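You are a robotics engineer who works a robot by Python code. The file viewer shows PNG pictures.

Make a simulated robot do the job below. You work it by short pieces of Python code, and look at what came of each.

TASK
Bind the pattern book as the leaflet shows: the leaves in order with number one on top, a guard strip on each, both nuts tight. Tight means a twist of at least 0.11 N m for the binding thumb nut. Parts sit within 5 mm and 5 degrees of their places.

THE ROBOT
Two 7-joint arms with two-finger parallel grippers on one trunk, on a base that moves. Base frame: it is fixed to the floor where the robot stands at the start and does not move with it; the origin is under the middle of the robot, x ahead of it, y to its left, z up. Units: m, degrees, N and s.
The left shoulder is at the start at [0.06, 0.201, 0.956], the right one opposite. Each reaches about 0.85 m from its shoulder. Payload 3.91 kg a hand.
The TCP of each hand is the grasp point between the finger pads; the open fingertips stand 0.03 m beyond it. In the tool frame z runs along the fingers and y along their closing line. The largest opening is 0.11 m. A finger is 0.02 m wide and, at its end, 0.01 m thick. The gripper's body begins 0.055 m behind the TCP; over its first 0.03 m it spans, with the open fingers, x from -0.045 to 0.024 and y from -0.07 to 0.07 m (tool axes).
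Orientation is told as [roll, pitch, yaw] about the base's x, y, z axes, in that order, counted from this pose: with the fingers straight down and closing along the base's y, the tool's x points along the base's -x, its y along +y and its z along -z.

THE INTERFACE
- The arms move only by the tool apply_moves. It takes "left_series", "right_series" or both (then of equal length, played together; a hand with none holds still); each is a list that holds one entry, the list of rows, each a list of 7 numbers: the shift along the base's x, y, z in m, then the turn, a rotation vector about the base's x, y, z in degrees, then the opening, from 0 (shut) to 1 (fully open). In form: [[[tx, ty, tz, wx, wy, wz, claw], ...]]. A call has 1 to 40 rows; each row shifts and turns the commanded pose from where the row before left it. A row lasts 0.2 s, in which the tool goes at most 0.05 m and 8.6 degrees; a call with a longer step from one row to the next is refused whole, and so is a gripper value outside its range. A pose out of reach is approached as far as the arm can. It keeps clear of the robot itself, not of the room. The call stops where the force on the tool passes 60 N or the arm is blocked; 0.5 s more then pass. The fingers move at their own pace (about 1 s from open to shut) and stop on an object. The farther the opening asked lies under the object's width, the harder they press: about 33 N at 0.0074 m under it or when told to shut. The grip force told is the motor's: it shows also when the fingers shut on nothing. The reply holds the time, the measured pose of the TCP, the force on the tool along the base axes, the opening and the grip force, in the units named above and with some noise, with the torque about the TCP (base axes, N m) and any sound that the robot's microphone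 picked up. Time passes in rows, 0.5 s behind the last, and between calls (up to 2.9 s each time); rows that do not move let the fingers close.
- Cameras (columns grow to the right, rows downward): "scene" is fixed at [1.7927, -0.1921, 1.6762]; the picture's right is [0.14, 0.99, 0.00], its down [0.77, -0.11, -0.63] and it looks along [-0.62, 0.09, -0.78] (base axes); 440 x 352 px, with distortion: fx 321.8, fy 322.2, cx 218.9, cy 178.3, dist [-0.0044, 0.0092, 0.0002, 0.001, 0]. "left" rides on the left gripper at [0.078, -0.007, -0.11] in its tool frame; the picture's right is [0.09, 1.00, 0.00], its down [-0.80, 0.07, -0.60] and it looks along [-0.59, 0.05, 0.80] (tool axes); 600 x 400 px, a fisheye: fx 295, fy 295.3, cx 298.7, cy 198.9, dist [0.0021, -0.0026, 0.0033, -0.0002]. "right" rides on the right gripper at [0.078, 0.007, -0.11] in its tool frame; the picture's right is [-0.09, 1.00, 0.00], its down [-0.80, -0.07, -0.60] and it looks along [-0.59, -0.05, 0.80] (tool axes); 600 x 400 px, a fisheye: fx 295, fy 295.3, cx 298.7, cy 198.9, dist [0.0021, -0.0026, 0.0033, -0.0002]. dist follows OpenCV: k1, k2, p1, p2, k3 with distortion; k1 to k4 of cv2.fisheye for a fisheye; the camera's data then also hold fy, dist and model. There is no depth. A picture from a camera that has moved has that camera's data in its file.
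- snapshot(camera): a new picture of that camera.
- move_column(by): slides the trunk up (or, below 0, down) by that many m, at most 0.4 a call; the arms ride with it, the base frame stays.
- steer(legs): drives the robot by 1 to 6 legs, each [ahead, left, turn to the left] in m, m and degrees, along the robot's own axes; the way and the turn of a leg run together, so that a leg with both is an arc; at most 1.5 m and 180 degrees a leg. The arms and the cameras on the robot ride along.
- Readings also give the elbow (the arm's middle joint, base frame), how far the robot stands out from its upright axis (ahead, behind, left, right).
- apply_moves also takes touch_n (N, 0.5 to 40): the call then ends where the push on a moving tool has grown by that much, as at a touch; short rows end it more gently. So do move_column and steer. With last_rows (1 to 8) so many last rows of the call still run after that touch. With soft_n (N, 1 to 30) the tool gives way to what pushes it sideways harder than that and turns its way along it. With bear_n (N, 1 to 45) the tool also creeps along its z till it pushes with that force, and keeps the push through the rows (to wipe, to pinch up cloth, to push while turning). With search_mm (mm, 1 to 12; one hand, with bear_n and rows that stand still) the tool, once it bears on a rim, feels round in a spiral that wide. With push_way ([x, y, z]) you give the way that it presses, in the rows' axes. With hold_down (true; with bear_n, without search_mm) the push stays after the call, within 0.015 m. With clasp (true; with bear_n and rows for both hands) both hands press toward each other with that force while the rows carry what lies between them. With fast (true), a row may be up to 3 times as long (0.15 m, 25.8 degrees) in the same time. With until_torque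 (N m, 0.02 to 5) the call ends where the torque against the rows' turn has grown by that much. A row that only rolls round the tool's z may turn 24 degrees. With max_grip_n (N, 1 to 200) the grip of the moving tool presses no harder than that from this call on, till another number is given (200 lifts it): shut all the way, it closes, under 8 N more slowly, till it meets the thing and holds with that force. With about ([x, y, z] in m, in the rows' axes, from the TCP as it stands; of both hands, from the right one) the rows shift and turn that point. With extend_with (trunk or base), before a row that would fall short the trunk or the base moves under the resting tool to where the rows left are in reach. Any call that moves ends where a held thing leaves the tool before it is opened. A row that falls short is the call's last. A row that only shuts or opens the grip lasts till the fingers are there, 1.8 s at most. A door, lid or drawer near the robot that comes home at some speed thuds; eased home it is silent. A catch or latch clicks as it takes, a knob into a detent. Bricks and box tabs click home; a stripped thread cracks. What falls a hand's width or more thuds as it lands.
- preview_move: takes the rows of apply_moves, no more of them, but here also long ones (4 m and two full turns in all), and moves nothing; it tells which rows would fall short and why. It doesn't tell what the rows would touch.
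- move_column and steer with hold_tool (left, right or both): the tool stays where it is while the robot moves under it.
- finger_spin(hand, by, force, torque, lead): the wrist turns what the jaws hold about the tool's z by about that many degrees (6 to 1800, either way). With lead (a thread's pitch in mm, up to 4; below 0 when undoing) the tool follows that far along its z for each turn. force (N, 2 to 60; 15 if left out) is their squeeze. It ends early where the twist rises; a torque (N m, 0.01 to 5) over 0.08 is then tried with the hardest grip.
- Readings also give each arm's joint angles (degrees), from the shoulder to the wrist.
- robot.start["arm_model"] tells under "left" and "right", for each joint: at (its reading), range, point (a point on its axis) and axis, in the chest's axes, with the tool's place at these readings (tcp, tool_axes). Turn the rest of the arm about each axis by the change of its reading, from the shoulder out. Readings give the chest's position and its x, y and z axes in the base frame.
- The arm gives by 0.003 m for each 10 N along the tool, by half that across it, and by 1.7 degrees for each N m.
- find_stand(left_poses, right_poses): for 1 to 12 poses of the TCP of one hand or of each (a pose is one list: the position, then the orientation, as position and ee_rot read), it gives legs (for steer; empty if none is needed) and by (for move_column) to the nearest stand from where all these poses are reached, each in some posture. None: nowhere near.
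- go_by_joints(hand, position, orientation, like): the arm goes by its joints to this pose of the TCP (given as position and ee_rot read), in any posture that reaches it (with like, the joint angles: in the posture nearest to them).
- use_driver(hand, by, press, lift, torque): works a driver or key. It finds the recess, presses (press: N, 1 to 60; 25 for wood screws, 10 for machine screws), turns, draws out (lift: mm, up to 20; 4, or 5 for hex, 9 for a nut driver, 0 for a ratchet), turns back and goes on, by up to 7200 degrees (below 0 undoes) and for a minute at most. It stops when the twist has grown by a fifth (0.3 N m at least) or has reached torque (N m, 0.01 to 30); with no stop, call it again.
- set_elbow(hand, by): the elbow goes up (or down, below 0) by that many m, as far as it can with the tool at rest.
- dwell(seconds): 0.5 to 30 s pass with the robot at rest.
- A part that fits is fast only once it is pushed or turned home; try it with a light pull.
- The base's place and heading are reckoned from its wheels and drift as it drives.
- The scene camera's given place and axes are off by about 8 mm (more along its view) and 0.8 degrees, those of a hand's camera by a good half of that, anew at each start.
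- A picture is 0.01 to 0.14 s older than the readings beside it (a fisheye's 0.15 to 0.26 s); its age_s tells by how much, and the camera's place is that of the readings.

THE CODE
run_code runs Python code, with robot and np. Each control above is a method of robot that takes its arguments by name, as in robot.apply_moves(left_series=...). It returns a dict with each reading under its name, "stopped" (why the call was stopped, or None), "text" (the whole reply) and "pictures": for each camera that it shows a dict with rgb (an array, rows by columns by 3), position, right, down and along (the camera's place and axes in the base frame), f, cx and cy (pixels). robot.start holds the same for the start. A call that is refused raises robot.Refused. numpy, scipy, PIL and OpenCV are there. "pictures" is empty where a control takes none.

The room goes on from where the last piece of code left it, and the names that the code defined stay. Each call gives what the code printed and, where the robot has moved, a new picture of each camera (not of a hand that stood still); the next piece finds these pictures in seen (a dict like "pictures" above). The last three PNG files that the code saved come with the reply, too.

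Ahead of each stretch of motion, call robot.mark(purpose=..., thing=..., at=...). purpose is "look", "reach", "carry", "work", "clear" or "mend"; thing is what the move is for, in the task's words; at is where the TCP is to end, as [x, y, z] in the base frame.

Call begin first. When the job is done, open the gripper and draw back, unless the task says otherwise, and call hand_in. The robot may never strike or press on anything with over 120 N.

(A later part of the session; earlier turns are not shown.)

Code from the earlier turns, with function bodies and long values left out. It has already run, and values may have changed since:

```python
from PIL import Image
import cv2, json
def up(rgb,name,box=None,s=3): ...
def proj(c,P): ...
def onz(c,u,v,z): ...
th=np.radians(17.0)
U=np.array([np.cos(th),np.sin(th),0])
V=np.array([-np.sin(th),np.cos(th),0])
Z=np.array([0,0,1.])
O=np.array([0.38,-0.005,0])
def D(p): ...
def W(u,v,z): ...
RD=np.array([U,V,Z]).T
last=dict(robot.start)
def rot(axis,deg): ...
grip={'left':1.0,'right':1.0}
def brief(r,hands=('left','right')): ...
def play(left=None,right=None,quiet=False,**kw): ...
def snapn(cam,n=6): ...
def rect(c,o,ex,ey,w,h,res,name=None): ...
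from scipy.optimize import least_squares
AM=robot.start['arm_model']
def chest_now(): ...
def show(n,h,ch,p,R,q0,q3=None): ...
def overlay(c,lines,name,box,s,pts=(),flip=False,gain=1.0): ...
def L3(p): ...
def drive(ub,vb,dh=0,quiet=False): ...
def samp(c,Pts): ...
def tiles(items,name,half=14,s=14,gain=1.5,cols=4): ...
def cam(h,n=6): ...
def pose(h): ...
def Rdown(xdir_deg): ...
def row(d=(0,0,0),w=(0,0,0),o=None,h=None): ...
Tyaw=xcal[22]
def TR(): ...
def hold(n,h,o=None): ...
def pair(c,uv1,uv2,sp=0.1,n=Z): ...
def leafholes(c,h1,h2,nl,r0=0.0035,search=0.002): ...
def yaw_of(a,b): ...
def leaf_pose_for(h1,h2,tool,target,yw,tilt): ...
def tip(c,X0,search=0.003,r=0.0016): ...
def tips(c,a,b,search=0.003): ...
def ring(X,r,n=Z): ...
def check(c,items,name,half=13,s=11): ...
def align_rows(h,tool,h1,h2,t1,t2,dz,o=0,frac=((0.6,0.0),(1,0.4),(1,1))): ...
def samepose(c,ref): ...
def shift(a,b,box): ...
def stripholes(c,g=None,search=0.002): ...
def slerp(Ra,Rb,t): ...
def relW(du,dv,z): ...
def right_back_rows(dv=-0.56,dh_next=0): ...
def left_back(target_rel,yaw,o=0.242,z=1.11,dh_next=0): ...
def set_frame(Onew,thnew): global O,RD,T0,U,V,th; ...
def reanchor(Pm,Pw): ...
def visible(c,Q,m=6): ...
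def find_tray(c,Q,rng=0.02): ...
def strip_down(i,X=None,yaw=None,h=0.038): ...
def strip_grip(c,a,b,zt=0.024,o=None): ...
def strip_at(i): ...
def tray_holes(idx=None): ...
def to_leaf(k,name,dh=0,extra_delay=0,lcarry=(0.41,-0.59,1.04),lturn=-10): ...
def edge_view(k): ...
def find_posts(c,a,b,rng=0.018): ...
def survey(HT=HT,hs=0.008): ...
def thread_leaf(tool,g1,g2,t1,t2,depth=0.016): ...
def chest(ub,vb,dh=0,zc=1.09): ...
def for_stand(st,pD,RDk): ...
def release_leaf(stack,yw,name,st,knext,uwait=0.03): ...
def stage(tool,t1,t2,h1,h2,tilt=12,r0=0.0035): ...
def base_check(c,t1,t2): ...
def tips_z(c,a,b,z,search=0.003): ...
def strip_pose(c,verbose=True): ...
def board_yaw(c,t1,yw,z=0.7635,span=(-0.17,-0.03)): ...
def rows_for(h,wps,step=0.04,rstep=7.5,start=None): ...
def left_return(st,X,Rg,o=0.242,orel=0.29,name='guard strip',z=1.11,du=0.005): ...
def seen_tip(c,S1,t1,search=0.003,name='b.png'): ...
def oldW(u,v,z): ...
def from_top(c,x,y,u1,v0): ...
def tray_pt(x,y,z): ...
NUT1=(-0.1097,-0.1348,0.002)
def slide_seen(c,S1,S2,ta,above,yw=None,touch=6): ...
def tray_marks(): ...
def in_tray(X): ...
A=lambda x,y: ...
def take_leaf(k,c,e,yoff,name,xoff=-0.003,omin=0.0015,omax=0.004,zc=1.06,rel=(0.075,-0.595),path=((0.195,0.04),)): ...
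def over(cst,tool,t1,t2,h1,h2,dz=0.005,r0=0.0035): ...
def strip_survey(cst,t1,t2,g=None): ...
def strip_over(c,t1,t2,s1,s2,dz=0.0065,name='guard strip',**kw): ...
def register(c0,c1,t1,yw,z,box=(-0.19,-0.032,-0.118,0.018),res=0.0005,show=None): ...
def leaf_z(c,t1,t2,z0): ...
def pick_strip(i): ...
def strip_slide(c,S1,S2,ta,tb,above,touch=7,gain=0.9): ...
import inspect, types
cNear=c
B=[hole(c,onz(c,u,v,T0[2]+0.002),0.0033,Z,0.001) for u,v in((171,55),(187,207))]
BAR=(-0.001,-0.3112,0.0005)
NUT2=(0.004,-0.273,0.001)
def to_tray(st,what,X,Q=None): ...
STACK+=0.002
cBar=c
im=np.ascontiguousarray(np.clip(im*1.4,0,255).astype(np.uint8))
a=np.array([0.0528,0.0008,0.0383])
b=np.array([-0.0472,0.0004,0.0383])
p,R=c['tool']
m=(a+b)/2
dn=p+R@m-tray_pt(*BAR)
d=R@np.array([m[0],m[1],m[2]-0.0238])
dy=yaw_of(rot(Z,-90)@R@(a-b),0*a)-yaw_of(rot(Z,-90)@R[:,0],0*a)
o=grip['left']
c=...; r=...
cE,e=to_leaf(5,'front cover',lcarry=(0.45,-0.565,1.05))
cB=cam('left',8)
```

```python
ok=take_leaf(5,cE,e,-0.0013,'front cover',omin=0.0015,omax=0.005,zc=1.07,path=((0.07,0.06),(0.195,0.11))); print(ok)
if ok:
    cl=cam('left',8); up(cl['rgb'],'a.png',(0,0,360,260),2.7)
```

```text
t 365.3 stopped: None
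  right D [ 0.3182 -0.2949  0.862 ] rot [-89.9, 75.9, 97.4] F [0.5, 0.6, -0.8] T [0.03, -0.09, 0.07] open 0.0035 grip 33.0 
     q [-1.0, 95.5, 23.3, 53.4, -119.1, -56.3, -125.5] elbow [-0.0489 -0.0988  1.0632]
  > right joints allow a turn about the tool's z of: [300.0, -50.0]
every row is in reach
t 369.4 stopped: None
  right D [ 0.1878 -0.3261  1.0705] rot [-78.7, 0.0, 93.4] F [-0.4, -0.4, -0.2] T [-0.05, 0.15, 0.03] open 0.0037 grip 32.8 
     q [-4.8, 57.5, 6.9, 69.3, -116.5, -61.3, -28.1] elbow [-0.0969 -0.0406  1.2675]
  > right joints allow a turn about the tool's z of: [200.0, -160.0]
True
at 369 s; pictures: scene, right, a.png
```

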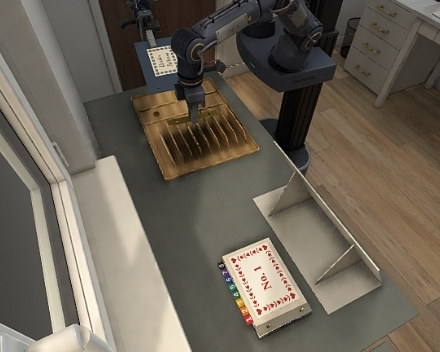

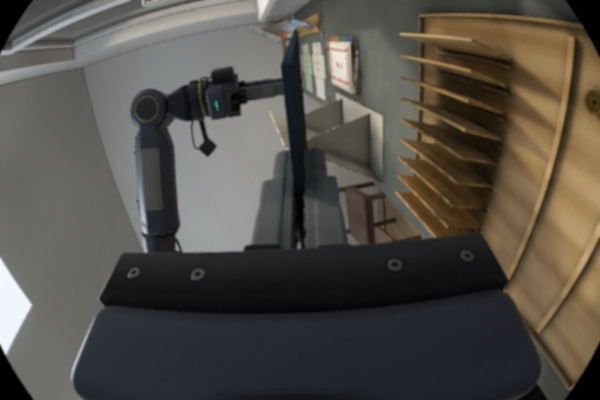

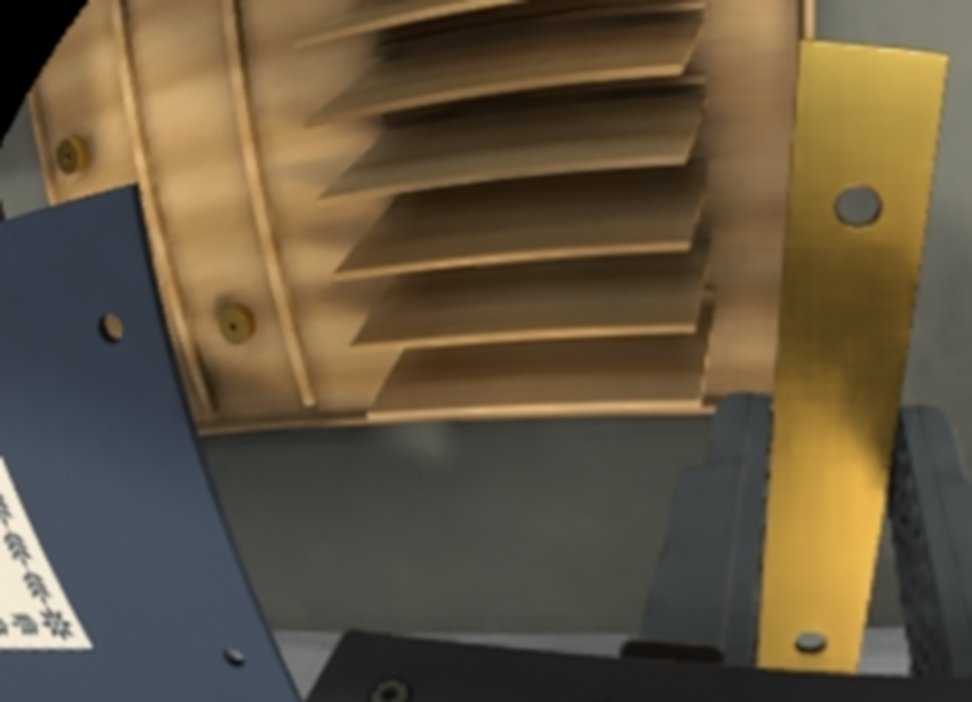

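```python
r=drive(0.785,0.257,-2,quiet=True); print(r['stopped'])
HC=[np.array([-0.0725,-0.001,0.217]),np.array([0.0275,-0.001,0.217])]
cl,tool,t1,t2,h1,h2=survey(HC)
up(cl['rgb'],'b.png',(0,0,360,260),2.7)
```

```text
leg [-0.028  0.603  4.607] base [ 0.7705  0.2568 -2.807 ]
None
coarse posts 0.282 [ 1.1295 -0.3035  0.809 ] [ 1.1215 -0.4033  0.809 ]
tips [ 1.1281 -0.3042  0.8089] [ 1.1208 -0.4039  0.8089] (np.float64(9.6), np.float64(8.8)) -4.216284332679607
holes [ 1.0365 -0.2882  1.0333] [ 1.0279 -0.3878  1.0333] (np.float64(3.64), np.float64(3.58), 0.05, 0.09) in tool [-0.0687 -0.004   0.2167] [ 0.0312 -0.0038  0.2153]
at 373 s; pictures: scene, right, left, a.png, b.png
```

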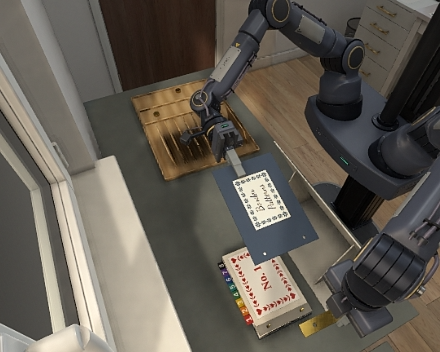

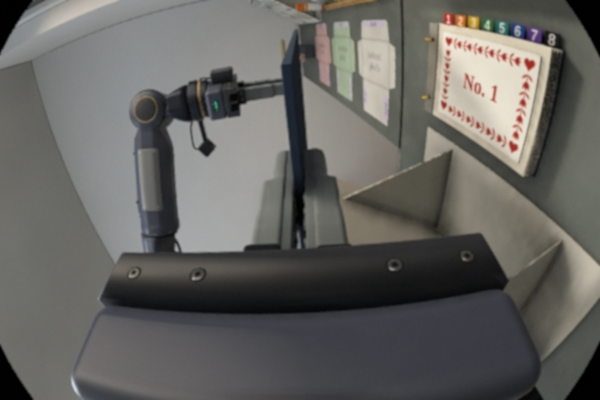

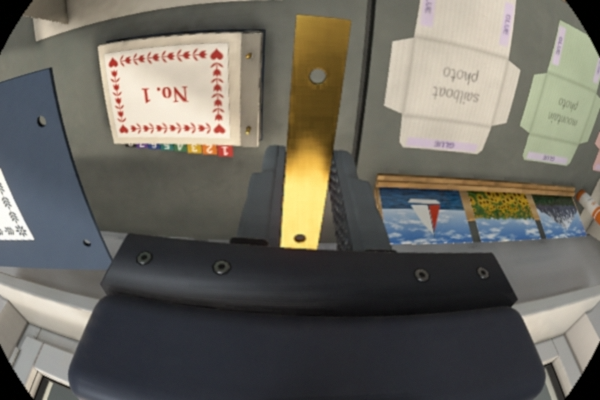

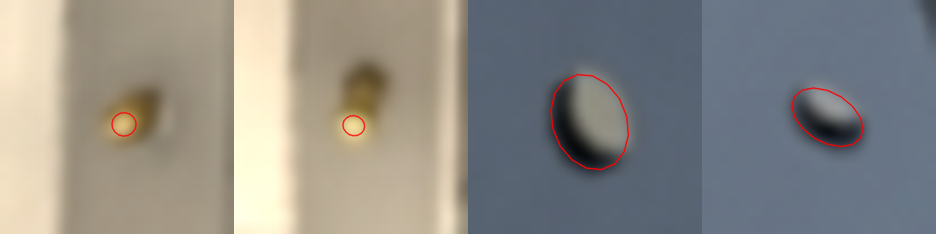

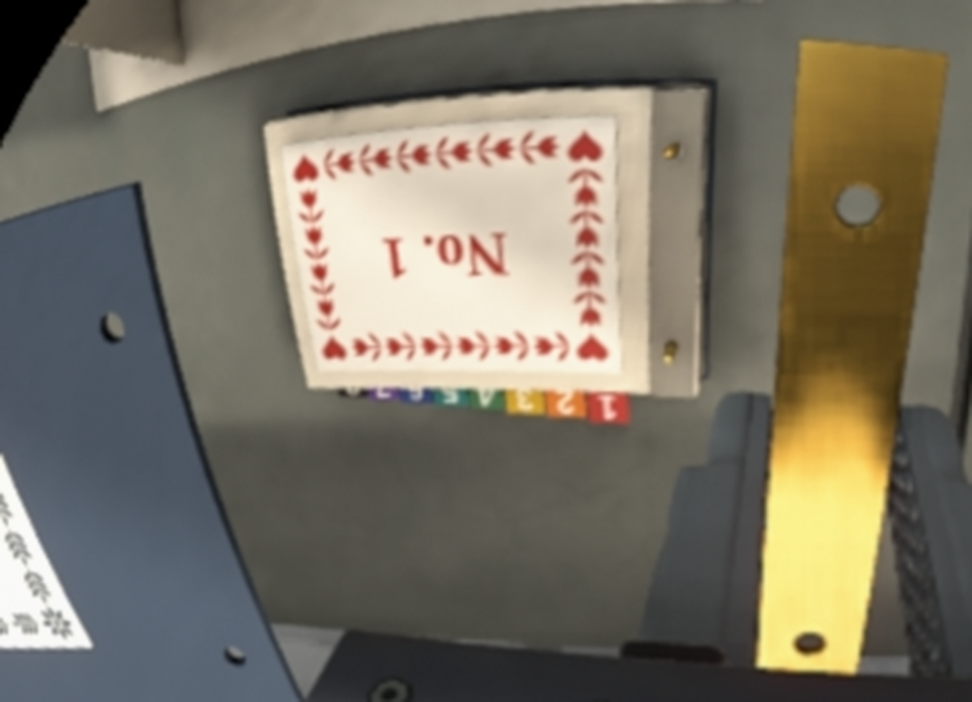

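```python
robot.mark(purpose='carry',thing='front cover',at=L3(W(0.912,-0.36,0.835)))
cst,tool,t1,t2,h1,h2=stage(tool,t1,t2,h1,h2,tilt=9)
```

```text
t 375.0 stopped: None
  left D [ 1.178  -0.3598  0.8632] rot [-0.2, 0.1, -82.8] F [-0.6, -0.5, -0.7] T [0.01, 0.0, 0.0] open 0.0232 grip 33.0 
     q [19.7, 59.3, -7.3, 51.5, -13.7, 62.1, -18.9] elbow [ 1.1059 -0.0921  1.2216]
  right D [ 0.8844 -0.3564  0.852 ] rot [-80.9, -0.1, 97.8] F [-0.3, 0.0, -1.6] T [-0.06, 0.1, 0.02] open 0.0037 grip 32.9 
     q [-3.8, 91.7, 6.8, 46.2, -112.7, -61.1, -41.5] elbow [ 0.5757 -0.1272  1.0868]
  > left joints allow a turn about the tool's z of: [170.0, -210.0]
  > right joints allow a turn about the tool's z of: [210.0, -140.0]
coarse posts 0.414 [ 1.1291 -0.3017  0.8089] [ 1.1213 -0.4014  0.8089]
tips [ 1.1272 -0.3028  0.8086] [ 1.1197 -0.4025  0.8086] (np.float64(17.8), np.float64(15.7)) -4.310597996568276
holes [ 1.1018 -0.3025  0.8199] [ 1.0949 -0.4023  0.8199] (np.float64(3.51), np.float64(3.76), 0.04, 0.07) in tool [-0.0677 -0.0016  0.2141] [ 0.0323 -0.0017  0.2135]
at 375 s; pictures: scene, right, left, a.png
```

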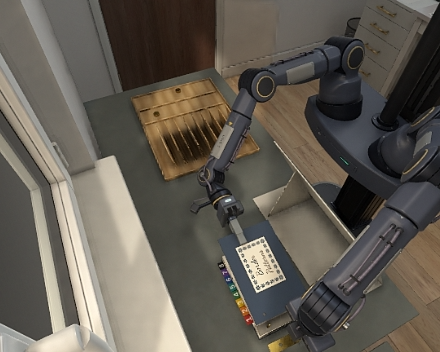

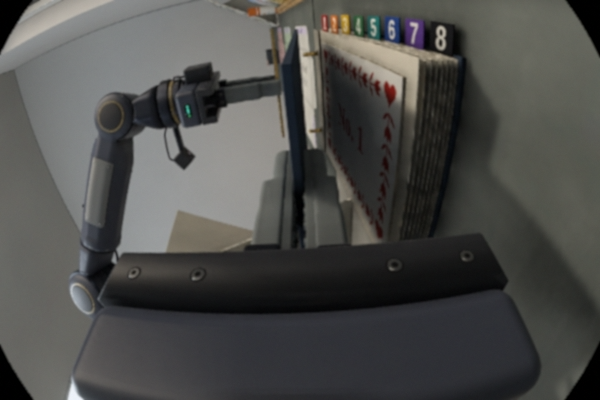

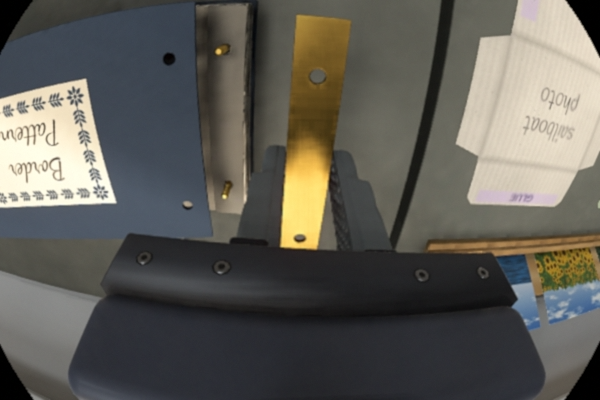

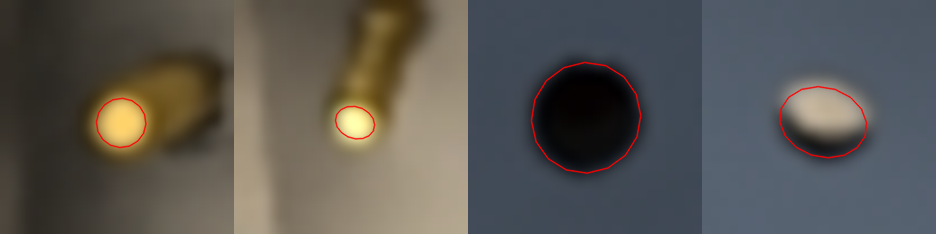

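```python
cl,tool,g1,g2,ta=over(cst,tool,t1,t2,h1,h2,dz=0.0072)
```

```text
shift [25.0724  0.9523 -4.0727] turn -0.33
over (np.float64(3.48), np.float64(3.59), 0.09, 0.05) [0.8302 0.2697 7.7184] [1.5077 0.2209 7.7184]
seen tip vs hole [-0.6    -0.     -7.7184] vs reckoned [0.2302 0.2697 0.    ] 73.2
at 376 s; pictures: scene, right, b.png, c.png
```

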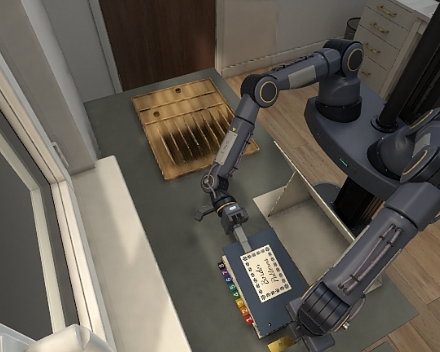

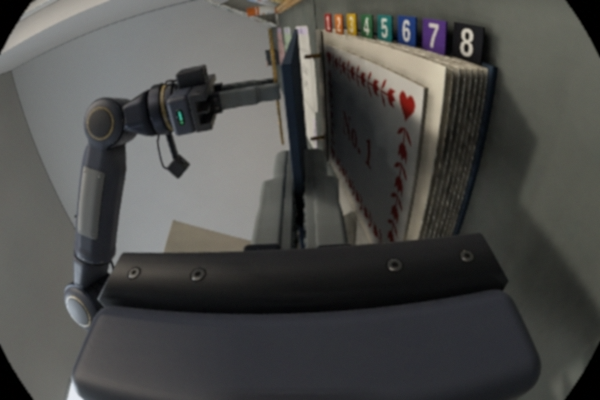

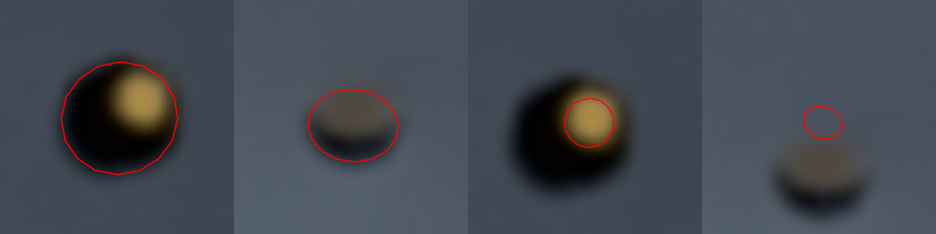

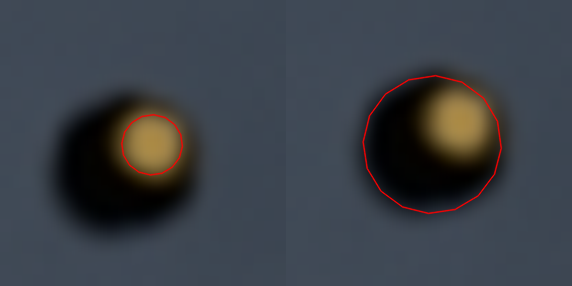

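```python
def spine_edge(c,h1,h2,nl,off=0.015):
    ev=(h1-h2)/np.linalg.norm(h1-h2); eu=np.cross(ev,nl); eu/=np.linalg.norm(eu); g=np.arange(-0.004,0.004,0.00005); pts=[]
    for s in np.linspace(-0.12,0.022,25):
        X=h1+ev*s+eu*off
        I=np.mean([samp(c,X+ev*k+g[:,None]*eu) for k in(-0.002,0,0.002)],0); y=(I[:,0]/(I[:,2]+5))
        d=np.gradient(y); j=np.argmax(d); s_=slice(max(j-14,0),j+15); w=np.maximum(d[s_],0)**2; pts.append((s,(g[s_]*w).sum()/w.sum(),d[j]))
    return np.array(pts)
nl=-tool[1][:,1]
for c_,a_,b_ in((cst,h1,h2),(cl,g1,g2)):
    P=spine_edge(c_,a_,b_,nl); print(np.round(P[:,1]*1e3,2)); k=np.polyfit(P[2:-1,0],P[2:-1,1],1); print('edge minus hole line: far hole err mm',-k[0]*100,'yaw holes',yaw_of(a_,b_),'yaw edge',yaw_of(a_,b_)-np.degrees(k[0]))
print(yaw_of(t1,t2)); up(cl['rgb'],'a.png',(120,0,300,260),3.5)
```

```text
[ 0.31  0.4   0.37 -0.04 -0.05  0.06  0.21  0.37  0.43  0.32  0.27  0.28  0.44  0.44  0.55  0.57  0.53  0.47  0.45  0.4   0.43  0.66  0.5   0.57  0.47]
edge minus hole line: far hole err mm -0.37451897135109297 yaw holes -3.9766538630884365 yaw edge -4.1912374271484225
[-3.76 -3.4  -2.38 -0.98 -0.74 -0.54 -0.33 -0.14 -0.52 -0.62 -0.38 -0.22 -0.2  -0.27  0.04  0.05  0.1   0.11  0.26  0.13  0.2   0.45  0.37  0.47  0.39]
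edge minus hole line: far hole err mm -1.3459735194606848 yaw holes -3.921429801208633 yaw edge -4.692615821223301
-4.310597996568276
at 376 s; pictures: a.png
```

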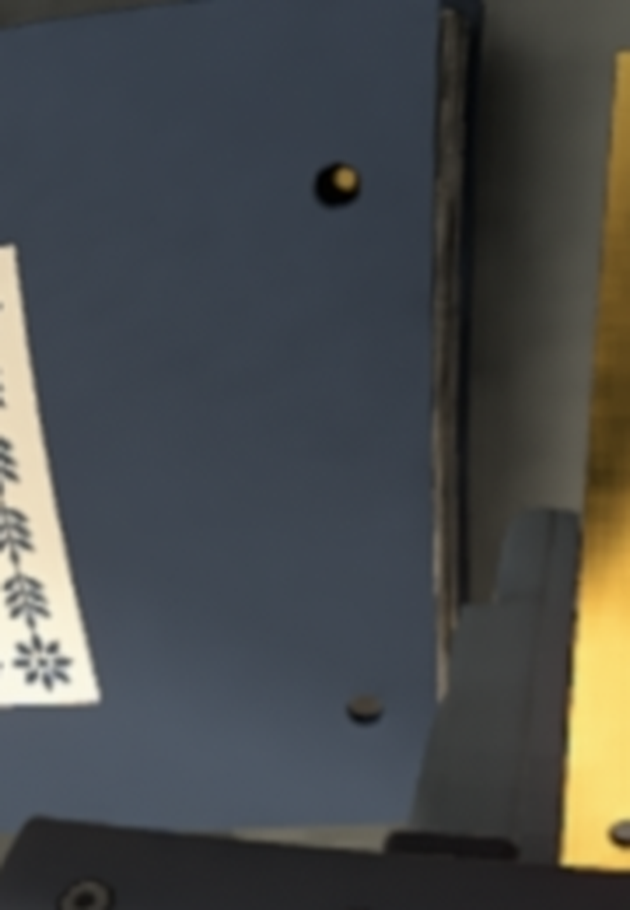

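```python
cl2=samepose(cam('left',16),cst)
ev=(g1-g2)/0.1; eu=np.cross(ev,nl); eu/=np.linalg.norm(eu)
ims=[]
for c_,X in((cst,h2),(cl2,g2),(cl2,g1)):
    im=rect(c_,X-eu*0.007+ev*0.007,eu,-ev,0.014,0.014,0.00004).astype(float); lo,hi=np.percentile(im,[1,99.5]); im=np.ascontiguousarray(np.clip((im-lo)/(hi-lo)*255,0,255).astype(np.uint8))
    cv2.circle(im,(175,175),87,(255,0,0),1); ims.append(im)
Image.fromarray(np.hstack(ims)).save('a.png')
for c_,a_,b_ in((cst,h1,h2),(cl2,g1,g2)):
    ev_=(a_-b_)/0.1; eu_=np.cross(ev_,nl); eu_/=np.linalg.norm(eu_); g=np.arange(-0.06,-0.035,0.00005); pts=[]
    for s in np.linspace(-0.085,-0.015,15):
        I=np.mean([samp(c_,a_+ev_*(s+k)+g[:,None]*eu_) for k in(-0.002,0,0.002)],0)[:,0]; d=-np.gradient(I); d[g<g[np.where(I>0.8*I.max())[0][-1]]-0.001]=0; j=np.argmax(d); s_=slice(max(j-14,0),j+15); w=np.maximum(d[s_],0)**2; pts.append((s,(g[s_]*w).sum()/w.sum()))
    P=np.array(pts); k=np.polyfit(P[:,0],P[:,1],1); print(np.round(P[:,1]*1e3,2),'label yaw',yaw_of(a_,b_)-np.degrees(k[0]))
print(leafholes(cl2,g1,g2,nl,search=0.001)[2], yaw_of(*leafholes(cl2,g1,g2,nl,search=0.001)[:2]))
```

```text
[-53.96 -53.99 -53.98 -53.94 -53.95 -53.95 -53.9  -53.88 -53.84 -53.84 -53.84 -53.84 -53.8  -53.74 -53.75] label yaw -4.175680378614109
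[-53.85 -53.77 -53.77 -53.85 -53.85 -53.75 -53.84 -53.81 -53.76 -53.76 -53.76 -53.72 -53.71 -53.75 -53.67] label yaw -4.023620525848799
(np.float64(3.48), np.float64(3.58), 0.09, 0.05) -3.9204999073233324
at 376 s; pictures: a.png
```

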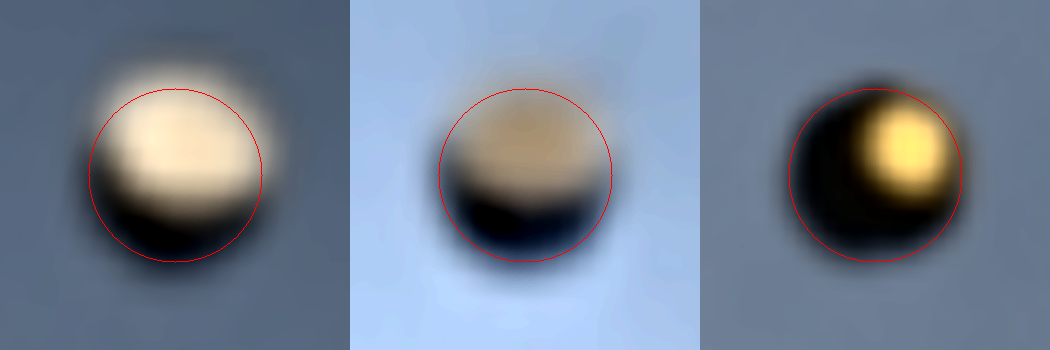

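```python
dd=(ta-t1)*0.6+U*0.0002; print(STACK, thread_leaf(tool,g1,g2-U*0.0002,t1+dd,t2+dd,0.0068))
```

```text
shift [ -0.7501   0.9354 -14.5184] turn -0.27
t 377.9 stopped: None
  right D [ 0.9112 -0.3554  0.8356] rot [-81.1, 0.1, 97.3] F [-0.8, -0.2, -0.7] T [-0.03, 0.1, 0.03] open 0.0037 grip 32.8 
     q [-5.5, 94.6, 8.4, 43.6, -112.5, -58.8, -41.6] elbow [ 0.592  -0.1269  1.0683]
  > right joints allow a turn about the tool's z of: [210.0, -140.0]
holes now [ 1.17   -0.7841 -4.2125] [ 0.6579 -0.7578 -3.9934]
0.7944999999999999 True
at 378 s; pictures: scene, right, a.png
```

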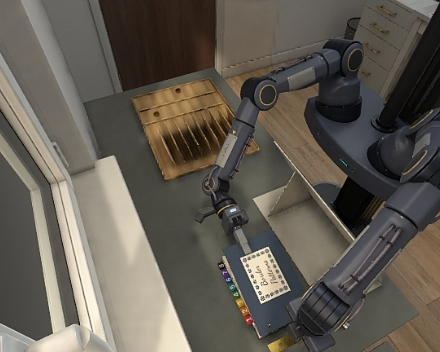

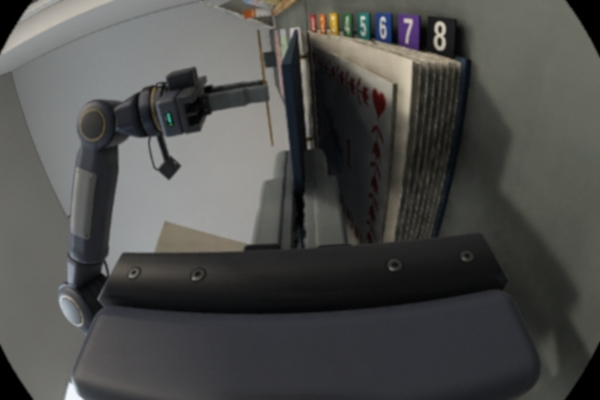

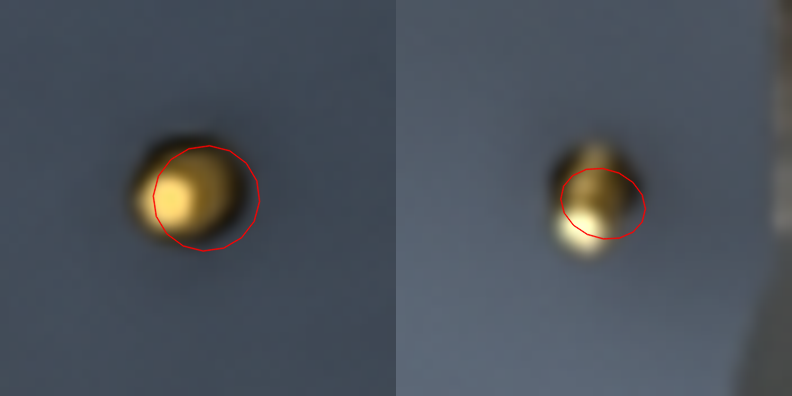

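```python
print(AM['left']['range']); print(AM['right']['range'])
tool=pose('right'); p,R=tool; yw=yaw_of(t1,t2); eu=rot(Z,yw)@U
o=min(0.088,2*((p[2]-0.002-STACK-0.005)/0.98-0.018))/0.11; print('opening',o*0.11)
pw=relW(-0.20,-0.50,1.0); Rw=rot(Z,-25)@R
ch=chest_now() if not callable(chest_now) or len(inspect.signature(chest_now).parameters)==0 else None
show('park','right',ch,pw,Rw,last['right_joint angles'])
N1=tray_pt(*NUT1); N2=tray_pt(*NUT2); print(D(N1),D(N2),D(pw))
for st in[(0.10,0.27,-2),(0.16,0.27,-2),(0.22,0.265,-2)]:
    ch=chest(*st); print(st,'right TCP at',np.array(st[:2])+(rot(Z,st[2])@[-0.2,-0.5,0])[:2])
    for n,X in(('n1',N1),('n2',N2)):
        show(n,'left',ch,X+Z*0.02,Rdown(180+Tyaw),[-23,82,-18,50,-1,55,106]); show(n+' hi','left',ch,X+Z*0.22,Rdown(180+Tyaw),[-23,60,-18,50,-1,80,106])
```

```text
[[-129.0, 129.0], [-84.0, 118.0], [-147.0, 147.0], [2.0, 152.0], [-164.0, 164.0], [-115.0, 115.0], [-172.0, 172.0]]
[[-129.0, 129.0], [-84.0, 118.0], [-147.0, 147.0], [2.0, 152.0], [-164.0, 164.0], [-115.0, 115.0], [-172.0, 172.0]]
opening 0.030988996635324877
park err 0.0000 [  25.   38.   -5.  105. -104.  -71.  -60.] elbow [0.386 0.023 1.301] wrist [ 0.368 -0.134  1.032]
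[ 0.1047 -0.2183  0.7788] [ 0.2086 -0.364   0.7778] [ 0.5453 -0.2324  1.    ]
(0.1, 0.27, -2) right TCP at [-0.1173 -0.2227]
n1 err 0.0000 [-31.  69. -20.  87.  -0.  34. 111.] elbow [ 0.178 -0.06   1.262] wrist [ 0.105 -0.218  1.004]
n1 hi err 0.0000 [-38.  46. -19.  85.  -6.  59. 115.] elbow [0.234 0.017 1.364] wrist [ 0.105 -0.218  1.204]
n2 err 0.0000 [-12.  77. -19.  53.  -2.  54.  96.] elbow [ 0.252 -0.116  1.187] wrist [ 0.209 -0.364  1.003]
n2 hi err 0.0000 [-18.  59. -19.  51.  -4.  74.  97.] elbow [ 0.265 -0.069  1.286] wrist [ 0.209 -0.364  1.203]
(0.16, 0.27, -2) right TCP at [-0.0573 -0.2227]
n1 err 0.0000 [-37.  73. -19.  79.   1.  39. 116.] elbow [ 0.202 -0.05   1.248] wrist [ 0.105 -0.218  1.004]
n1 hi err 0.0000 [-42.  52. -18.  78.  -4.  62. 120.] elbow [0.257 0.012 1.349] wrist [ 0.105 -0.218  1.204]
n2 err 0.0000 [-16.  81. -19.  48.  -1.  57. 101.] elbow [ 0.278 -0.113  1.174] wrist [ 0.209 -0.364  1.003]
n2 hi err 0.0000 [-22.  63. -18.  46.  -3.  77. 102.] elbow [ 0.293 -0.072  1.273] wrist [ 0.209 -0.364  1.203]
(0.22, 0.265, -2) right TCP at [ 0.0027 -0.2277]
n1 err 0.0000 [-41.  78. -18.  71.   2.  44. 122.] elbow [ 0.23  -0.043  1.23 ] wrist [ 0.105 -0.218  1.004]
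n1 hi err 0.0000 [-46.  58. -17.  69.  -2.  66. 124.] elbow [0.281 0.006 1.33 ] wrist [ 0.105 -0.218  1.204]
n2 err 0.0000 [-21.  85. -18.  41.  -1.  60. 107.] elbow [ 0.304 -0.111  1.158] wrist [ 0.209 -0.364  1.003]
n2 hi err 0.0000 [-27.  68. -18.  39.  -2.  80. 107.] elbow [ 0.32  -0.078  1.256] wrist [ 0.209 -0.364  1.203]
at 378 s; pictures: none, as the robot has not moved
```

```python
cs_=snapn('scene',6); up(cs_['rgb'],'a.png',(40,0,380,200),3)
for uv in[(218,78),(240,68),(300,48),(84,102),(214,68)]:
    print(uv,'floor',D(onz(cs_,*uv,0.0)),'desk height',D(onz(cs_,*uv,0.762)))
for rel,yy in(((-0.29,-0.44,1.0),-30),((-0.26,-0.36,1.02),-35)):
    show('park','right',chest_now(),relW(*rel),rot(Z,yy)@R,last['right_joint angles'])
```

```text
(218, 78) floor [-0.9767  0.3243  0.    ] desk height [ 0.0886 -0.0533  0.762 ]
(240, 68) floor [-1.0563  0.5675  0.    ] desk height [0.0452 0.0793 0.762 ]
(300, 48) floor [-1.1796  1.2561  0.    ] desk height [-0.022   0.4549  0.762 ]
(84, 102) floor [-1.0329 -0.8302  0.    ] desk height [ 0.058 -0.683  0.762]
(214, 68) floor [-1.1372  0.3423  0.    ] desk height [ 0.0011 -0.0435  0.762 ]
park err 0.0000 [  34.   33.  -13.  108. -109.  -82.  -64.] elbow [0.366 0.061 1.312] wrist [ 0.291 -0.054  1.032]
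park err 0.0000 [  33.   22.  -21.  128. -109.  -81.  -74.] elbow [0.389 0.106 1.352] wrist [0.335 0.038 1.052]
at 378 s; pictures: a.png
```

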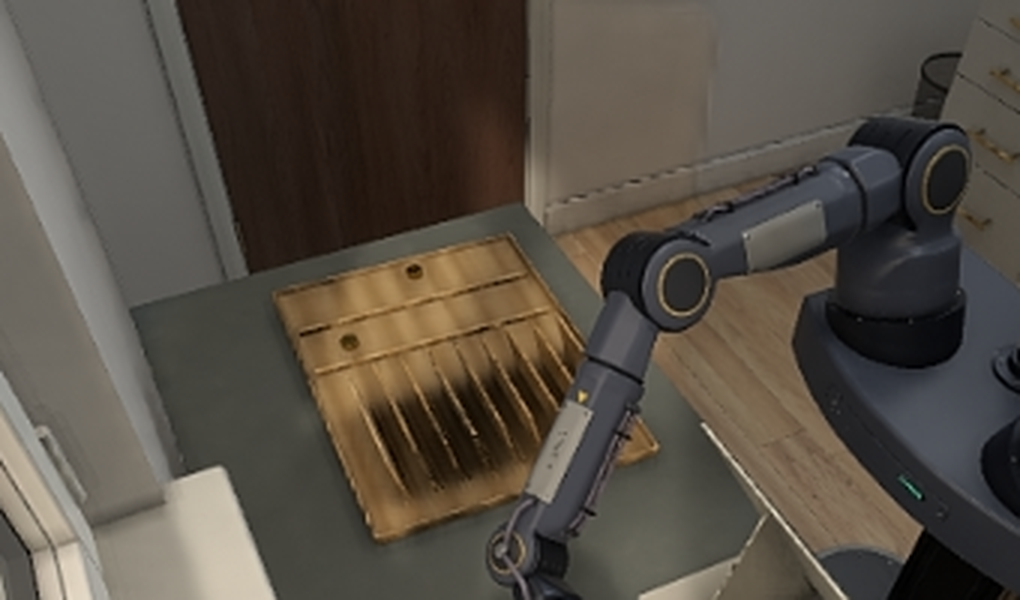

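```python
tool=pose('right'); p,R=tool; o=0.038/0.11
pw=relW(-0.28,-0.46,1.0); Rw=rot(Z,-30)@R
robot.mark(purpose='clear',thing='front cover',at=L3(pw))
rr=[row(o=0.15),row(o=0.27),row(o=o)]+hold(1,'right',o)
p0=p-eu*0.055; p1=p0+0.15*(pw-p0); p1[2]=0.97
rr+=rows_for('right',[(p0,R,o,3),(p0+Z*0.035-eu*0.008,R,o,1),(p1,slerp(R,Rw,0.15),o,3),(pw,Rw,o,9)],start=tool)
t=robot.preview_move(right_series=[rr])['text']; assert t.startswith('every row'),t
play(right=rr); STACK+=0.0035
cs,t1,t2,s1,s2=strip_survey(cst,t1,t2,[(0.049,0,0.024),(-0.051,0,0.024)])
```

```text
t 384.2 stopped: None
  right D [ 0.465  -0.1876  1.0003] rot [-81.0, 0.2, 67.6] F [-0.2, -0.9, -1.2] T [0.03, -0.02, 0.0] open 0.0378 grip 0.2 
     q [38.9, 33.7, -2.6, 105.8, -110.9, -75.6, -60.1] elbow [0.3545 0.0717 1.3039]
  > right joints allow a turn about the tool's z of: [230.0, -110.0]
tips moved [0.75 0.55 0.  ] [0.8045 0.5459 0.    ] (np.float64(18.2), np.float64(0.05)) yaw -4.279310515126502 before -4.310597996568276 edge -4.261826742327852
strip holes [ 0.0491 -0.0004  0.024 ] [-0.0509 -0.0001  0.024 ] (np.float64(3.75), np.float64(3.72), 0.11, 0.08)
at 384 s; pictures: scene, right, b.png, c.png
```

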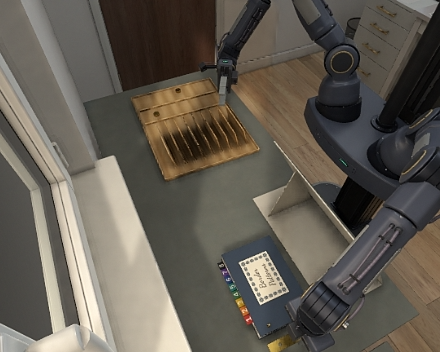

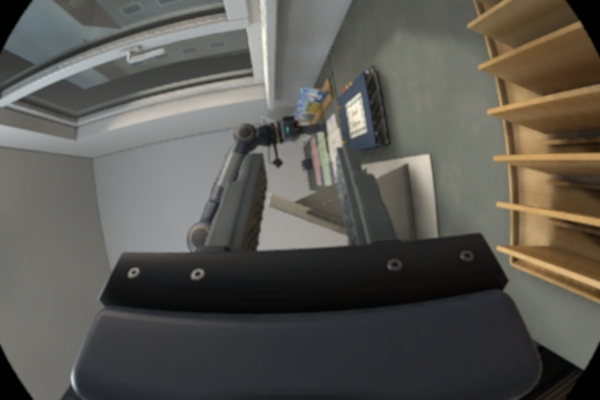

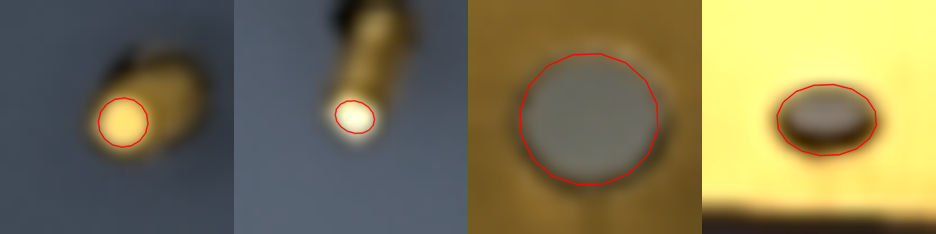

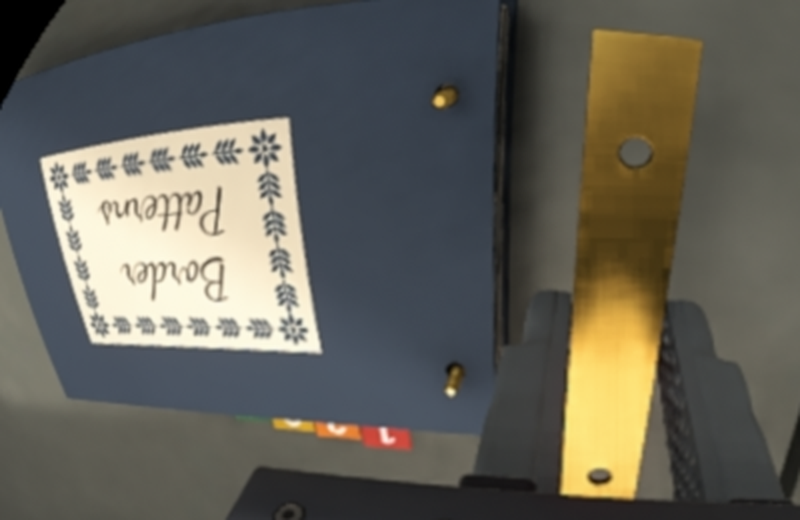

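```python
def label_w(c,a_,b_,nl_):
    ev_=(a_-b_)/np.linalg.norm(a_-b_); eu_=np.cross(ev_,nl_); eu_/=np.linalg.norm(eu_); out=[]
    for off,sg in((-0.008,1),(-0.092,-1)):
        g=np.arange(-0.004,0.012,0.00005)
        I=np.mean([samp(c,a_+ev_*off+eu_*k+g[:,None]*ev_*sg) for k in np.linspace(-0.10,-0.06,12)],0)[:,0]; d=-np.gradient(I); j=np.argmax(d); s_=slice(max(j-20,0),j+21); w=np.maximum(d[s_],0)**2
        out.append(off+sg*(g[s_]*w).sum()/w.sum())
    return out[0]-out[1],out
w0=label_w(cl2,g1,g2,nl); w00=label_w(cst,h1,h2,nl); z0=t1[2]-0.809+STACK
w1=label_w(cs,np.r_[t1[:2],z0],np.r_[t2[:2],z0],Z); print(w0,w00,w1)
H=cs['position'][2]-z0; zc_=cs['position'][2]-H*(w0[0]+w00[0])/2/w1[0]; print('cover top under tips',(zc_-t1[2])*1e3)
```

```text
(np.float64(0.09075541347576409), [np.float64(-0.005093841357744803), np.float64(-0.0958492548335089)]) (np.float64(0.09087482687128583), [np.float64(-0.0050007072702014845), np.float64(-0.0958755341414873)]) (np.float64(0.08958742108282951), [np.float64(-0.004715176982954773), np.float64(-0.09430259806578428)])
cover top under tips -13.420470215386505
at 384 s; pictures: none, as the robot has not moved
```

```python
ims=[]
for X in(t1,t2):
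    u,v=np.round(proj(cs,X-Z*0.006)[0]).astype(int)
    for dz in(0.011,0.013):
        ims.append(overlay(cs,[ring(X-Z*dz,0.0035),ring(X-Z*dz,0.0025),ring(X,0.0016)],None,(u-14,v-16,u+14,v+16),10,gain=1.6))
Image.fromarray(np.hstack(ims)).save('a.png')
im=rect(cs,np.r_[t1[:2],z0]+eu*0.03+rot(Z,yw)@V*0.04,-eu,-rot(Z,yw)@V,0.27,0.19,0.0003); Image.fromarray(np.clip(im*1.5,0,255).astype(np.uint8)).save('b.png')
```

```text
at 384 s; pictures: a.png, b.png
```

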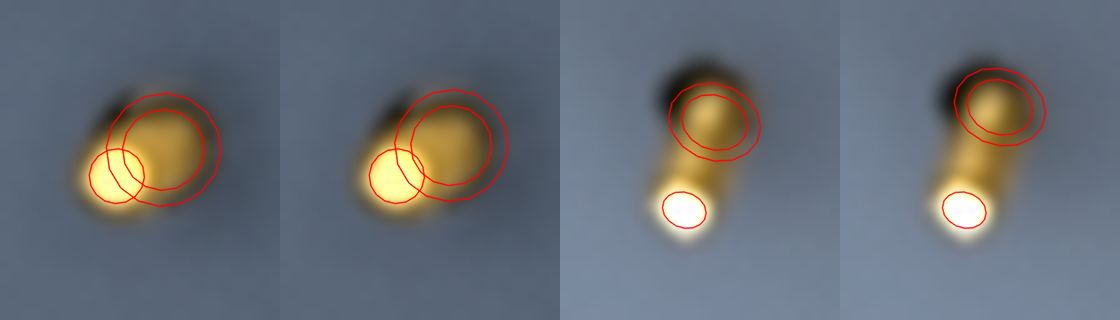

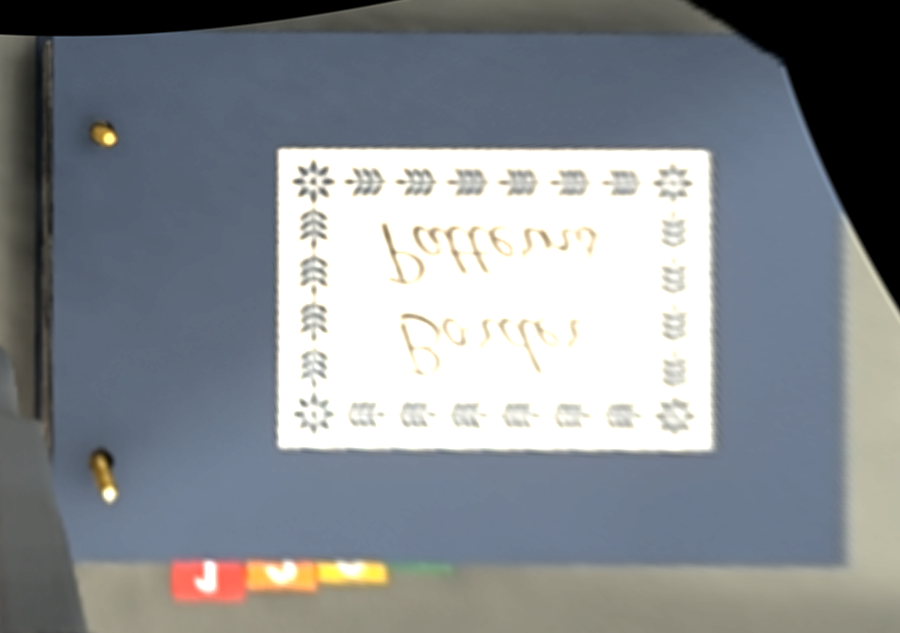

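```python
STACK=0.7968
s1=np.array([0.0491,-0.0001,0.024]); s2=np.array([-0.0509,-0.0001,0.024])
p,R=cs['tool']; robot.mark(purpose='carry',thing='brass bar onto the posts',at=L3((t1+t2)/2+Z*0.018))
play(left=align_rows('left',cs['tool'],p+R@s1,p+R@s2,t1,t2,0.0075,frac=((0.45,0.15),(0.85,0.4),(1,0.65),(1,0.85),(1,1))),quiet=True)
cs2=register(cs,cam('left',8),t1,yaw_of(t1,t2),t1[2]-0.809+STACK,box=(-0.19,-0.04,-0.105,0.005))
p,R=cs2['tool']; S1,S2=p+R@s1,p+R@s2; print('over',RD.T@(S1-t1)*1e3,RD.T@(S2-t2)*1e3)
check(cs2,[(t1,0.0016,Z),(S1,0.0035,Z),(S2,0.0035,Z)],'a.png',s=11)
u,v=np.round(proj(cs2,S1)[0]).astype(int); overlay(cs2,[ring(t1,0.0016),ring(t1-Z*0.001,0.0025)],'b.png',(u-12,v-12,u+12,v+12),22,gain=2.2)
```

```text
shift [-52.8672   9.0546 -24.7104] turn -0.07
registered: shift [-2.57 -0.3  -0.21] turn -0.08 misfit 0.11
over [ 0.9655 -0.1758  7.9649] [ 1.0204 -0.1797  7.786 ]
at 386 s; pictures: scene, left, a.png, b.png
```

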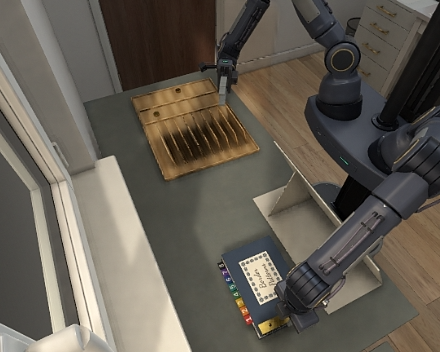

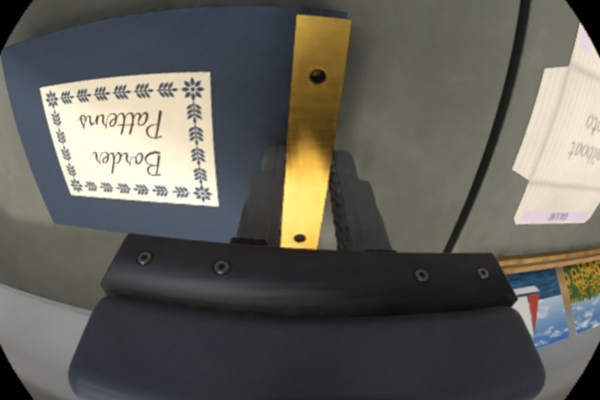

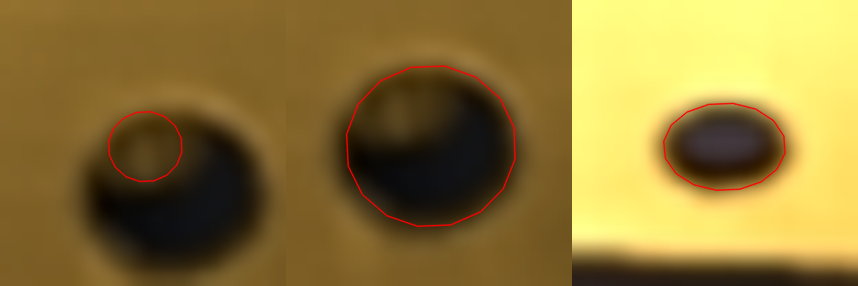

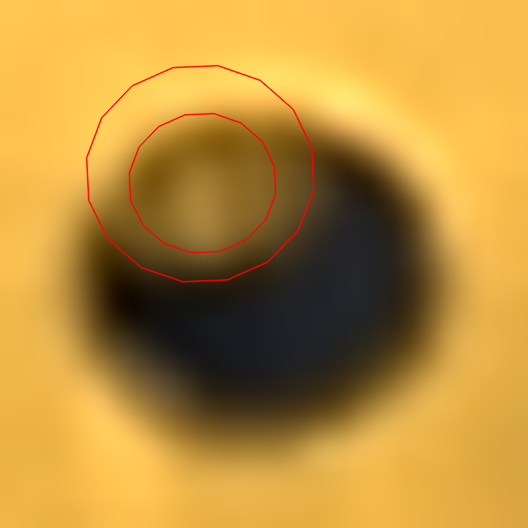

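```python
print(strip_slide(cs2,S1,S2,t1,t2,0.0068))
```

```text
correction [-0.9929  0.1778] -0.03150746502632984 down -0.013275467884766634
t 387.8 stopped: None
  left D [ 1.1258 -0.3511  0.8262] rot [-0.1, 0.1, -82.8] F [0.4, 0.7, -1.9] T [0.0, -0.04, -0.01] open 0.0232 grip 32.7 
     q [15.6, 60.7, -8.5, 59.7, -14.2, 54.0, -13.0] elbow [ 1.087  -0.0985  1.2178]
  > left joints allow a turn about the tool's z of: [180.0, -210.0]
True
at 388 s; pictures: scene, left, a.png
```

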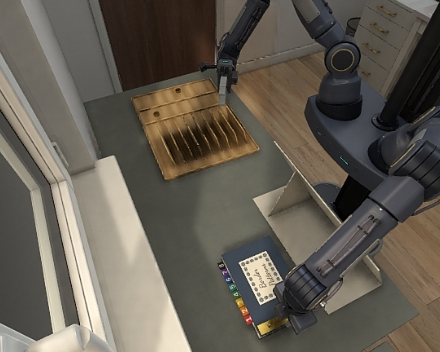

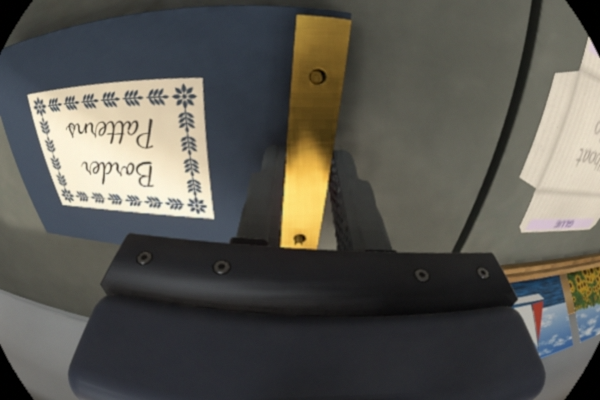

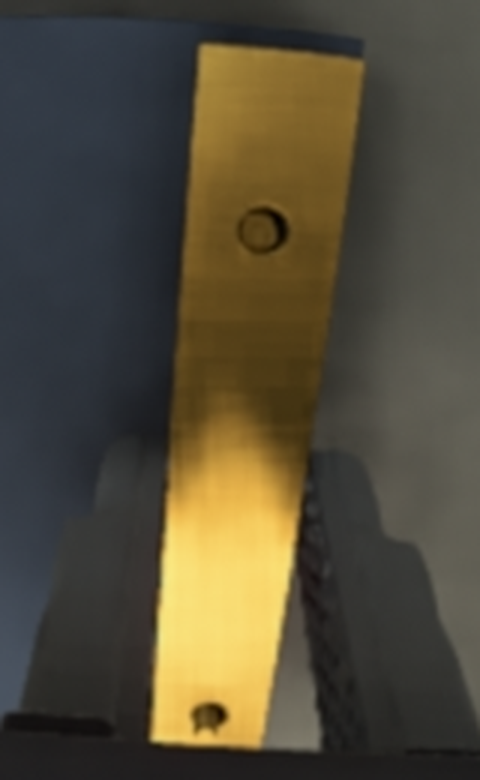

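```python
c=cam('left',10); tiles([(c,317,77),(c,300,239),(cBar,374,165),(cNear,241,152)],'a.png',half=24,s=7,cols=4)
def poly_fit(c,X0,r0=0.0122,n=Z,mask=None,rng=(0.8,1.2),key=None):
    a=np.radians(np.arange(0,360,4)); e1,e2=U,V; dirs=np.cos(a)[:,None]*e1+np.sin(a)[:,None]*e2; X=np.array(X0,float); r=r0
    for it in range(3):
        rr=np.linspace(rng[0]*r0,rng[1]*r0,60); I=samp(c,X+rr[None,:,None]*dirs[:,None]); d=np.linalg.norm(np.gradient(I,axis=1),axis=-1); j=np.argmax(d,1); w=d.max(1)
        P=rr[j][:,None]*np.c_[np.cos(a),np.sin(a)]*1e3; w=np.minimum(w/np.median(w),1)
        f=least_squares(lambda x:w*(np.linalg.norm(P-x[:2],axis=1)-x[2]),[0,0,r*1e3],loss='cauchy',f_scale=0.2); X=X+(f.x[0]*e1+f.x[1]*e2)*1e-3; r=f.x[2]*1e-3
    return X,r,np.median(np.abs(f.fun))
p,R=cBar['tool']; zb=(p+R@np.array([0,0,0.0383]))[2]
for zz in(0,-0.002):
    X,r,s=poly_fit(cBar,onz(cBar,374,165,zb+zz)); print(zz,RD.T@(X-(p+R@np.array([0.0028,0.0006,0.0383])))*1e3,r*1e3,s)
p2,R2=cNear['tool']; zs=(p2+R2@np.array([0,0,0.0406]))[2]
Bh=onz(cNear,*proj(cNear,B[0][0])[0],zs+0.001)
for zz in(0.001,-0.001):
    X,r,s=poly_fit(cNear,onz(cNear,241,152,zs+zz)); print(zz,RD.T@(X-Bh-TR()[:,0]*0.05)*1e3,r*1e3,s)
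X,r,s=poly_fit(cBar,onz(cBar,374,165,zb-0.001))
overlay(cBar,[ring(X,r),ring(X-Z*0.010,r),ring(X-Z*0.012,r)],'b.png',(345,130,405,195),12,gain=1.3)
```

```text
0 [ 7.8039 38.725  -0.0031] 11.341948964927466 0.12392520540390843
-0.002 [ 8.9285 39.3495 -2.0031] 11.495602176922848 0.15336894094539666
0.001 [ 8.4873 38.894   0.    ] 12.285238211852832 0.16656278693364132
-0.001 [ 9.548  38.4806 -2.    ] 12.44942680494917 0.15100143314402356
at 388 s; pictures: a.png, b.png
```

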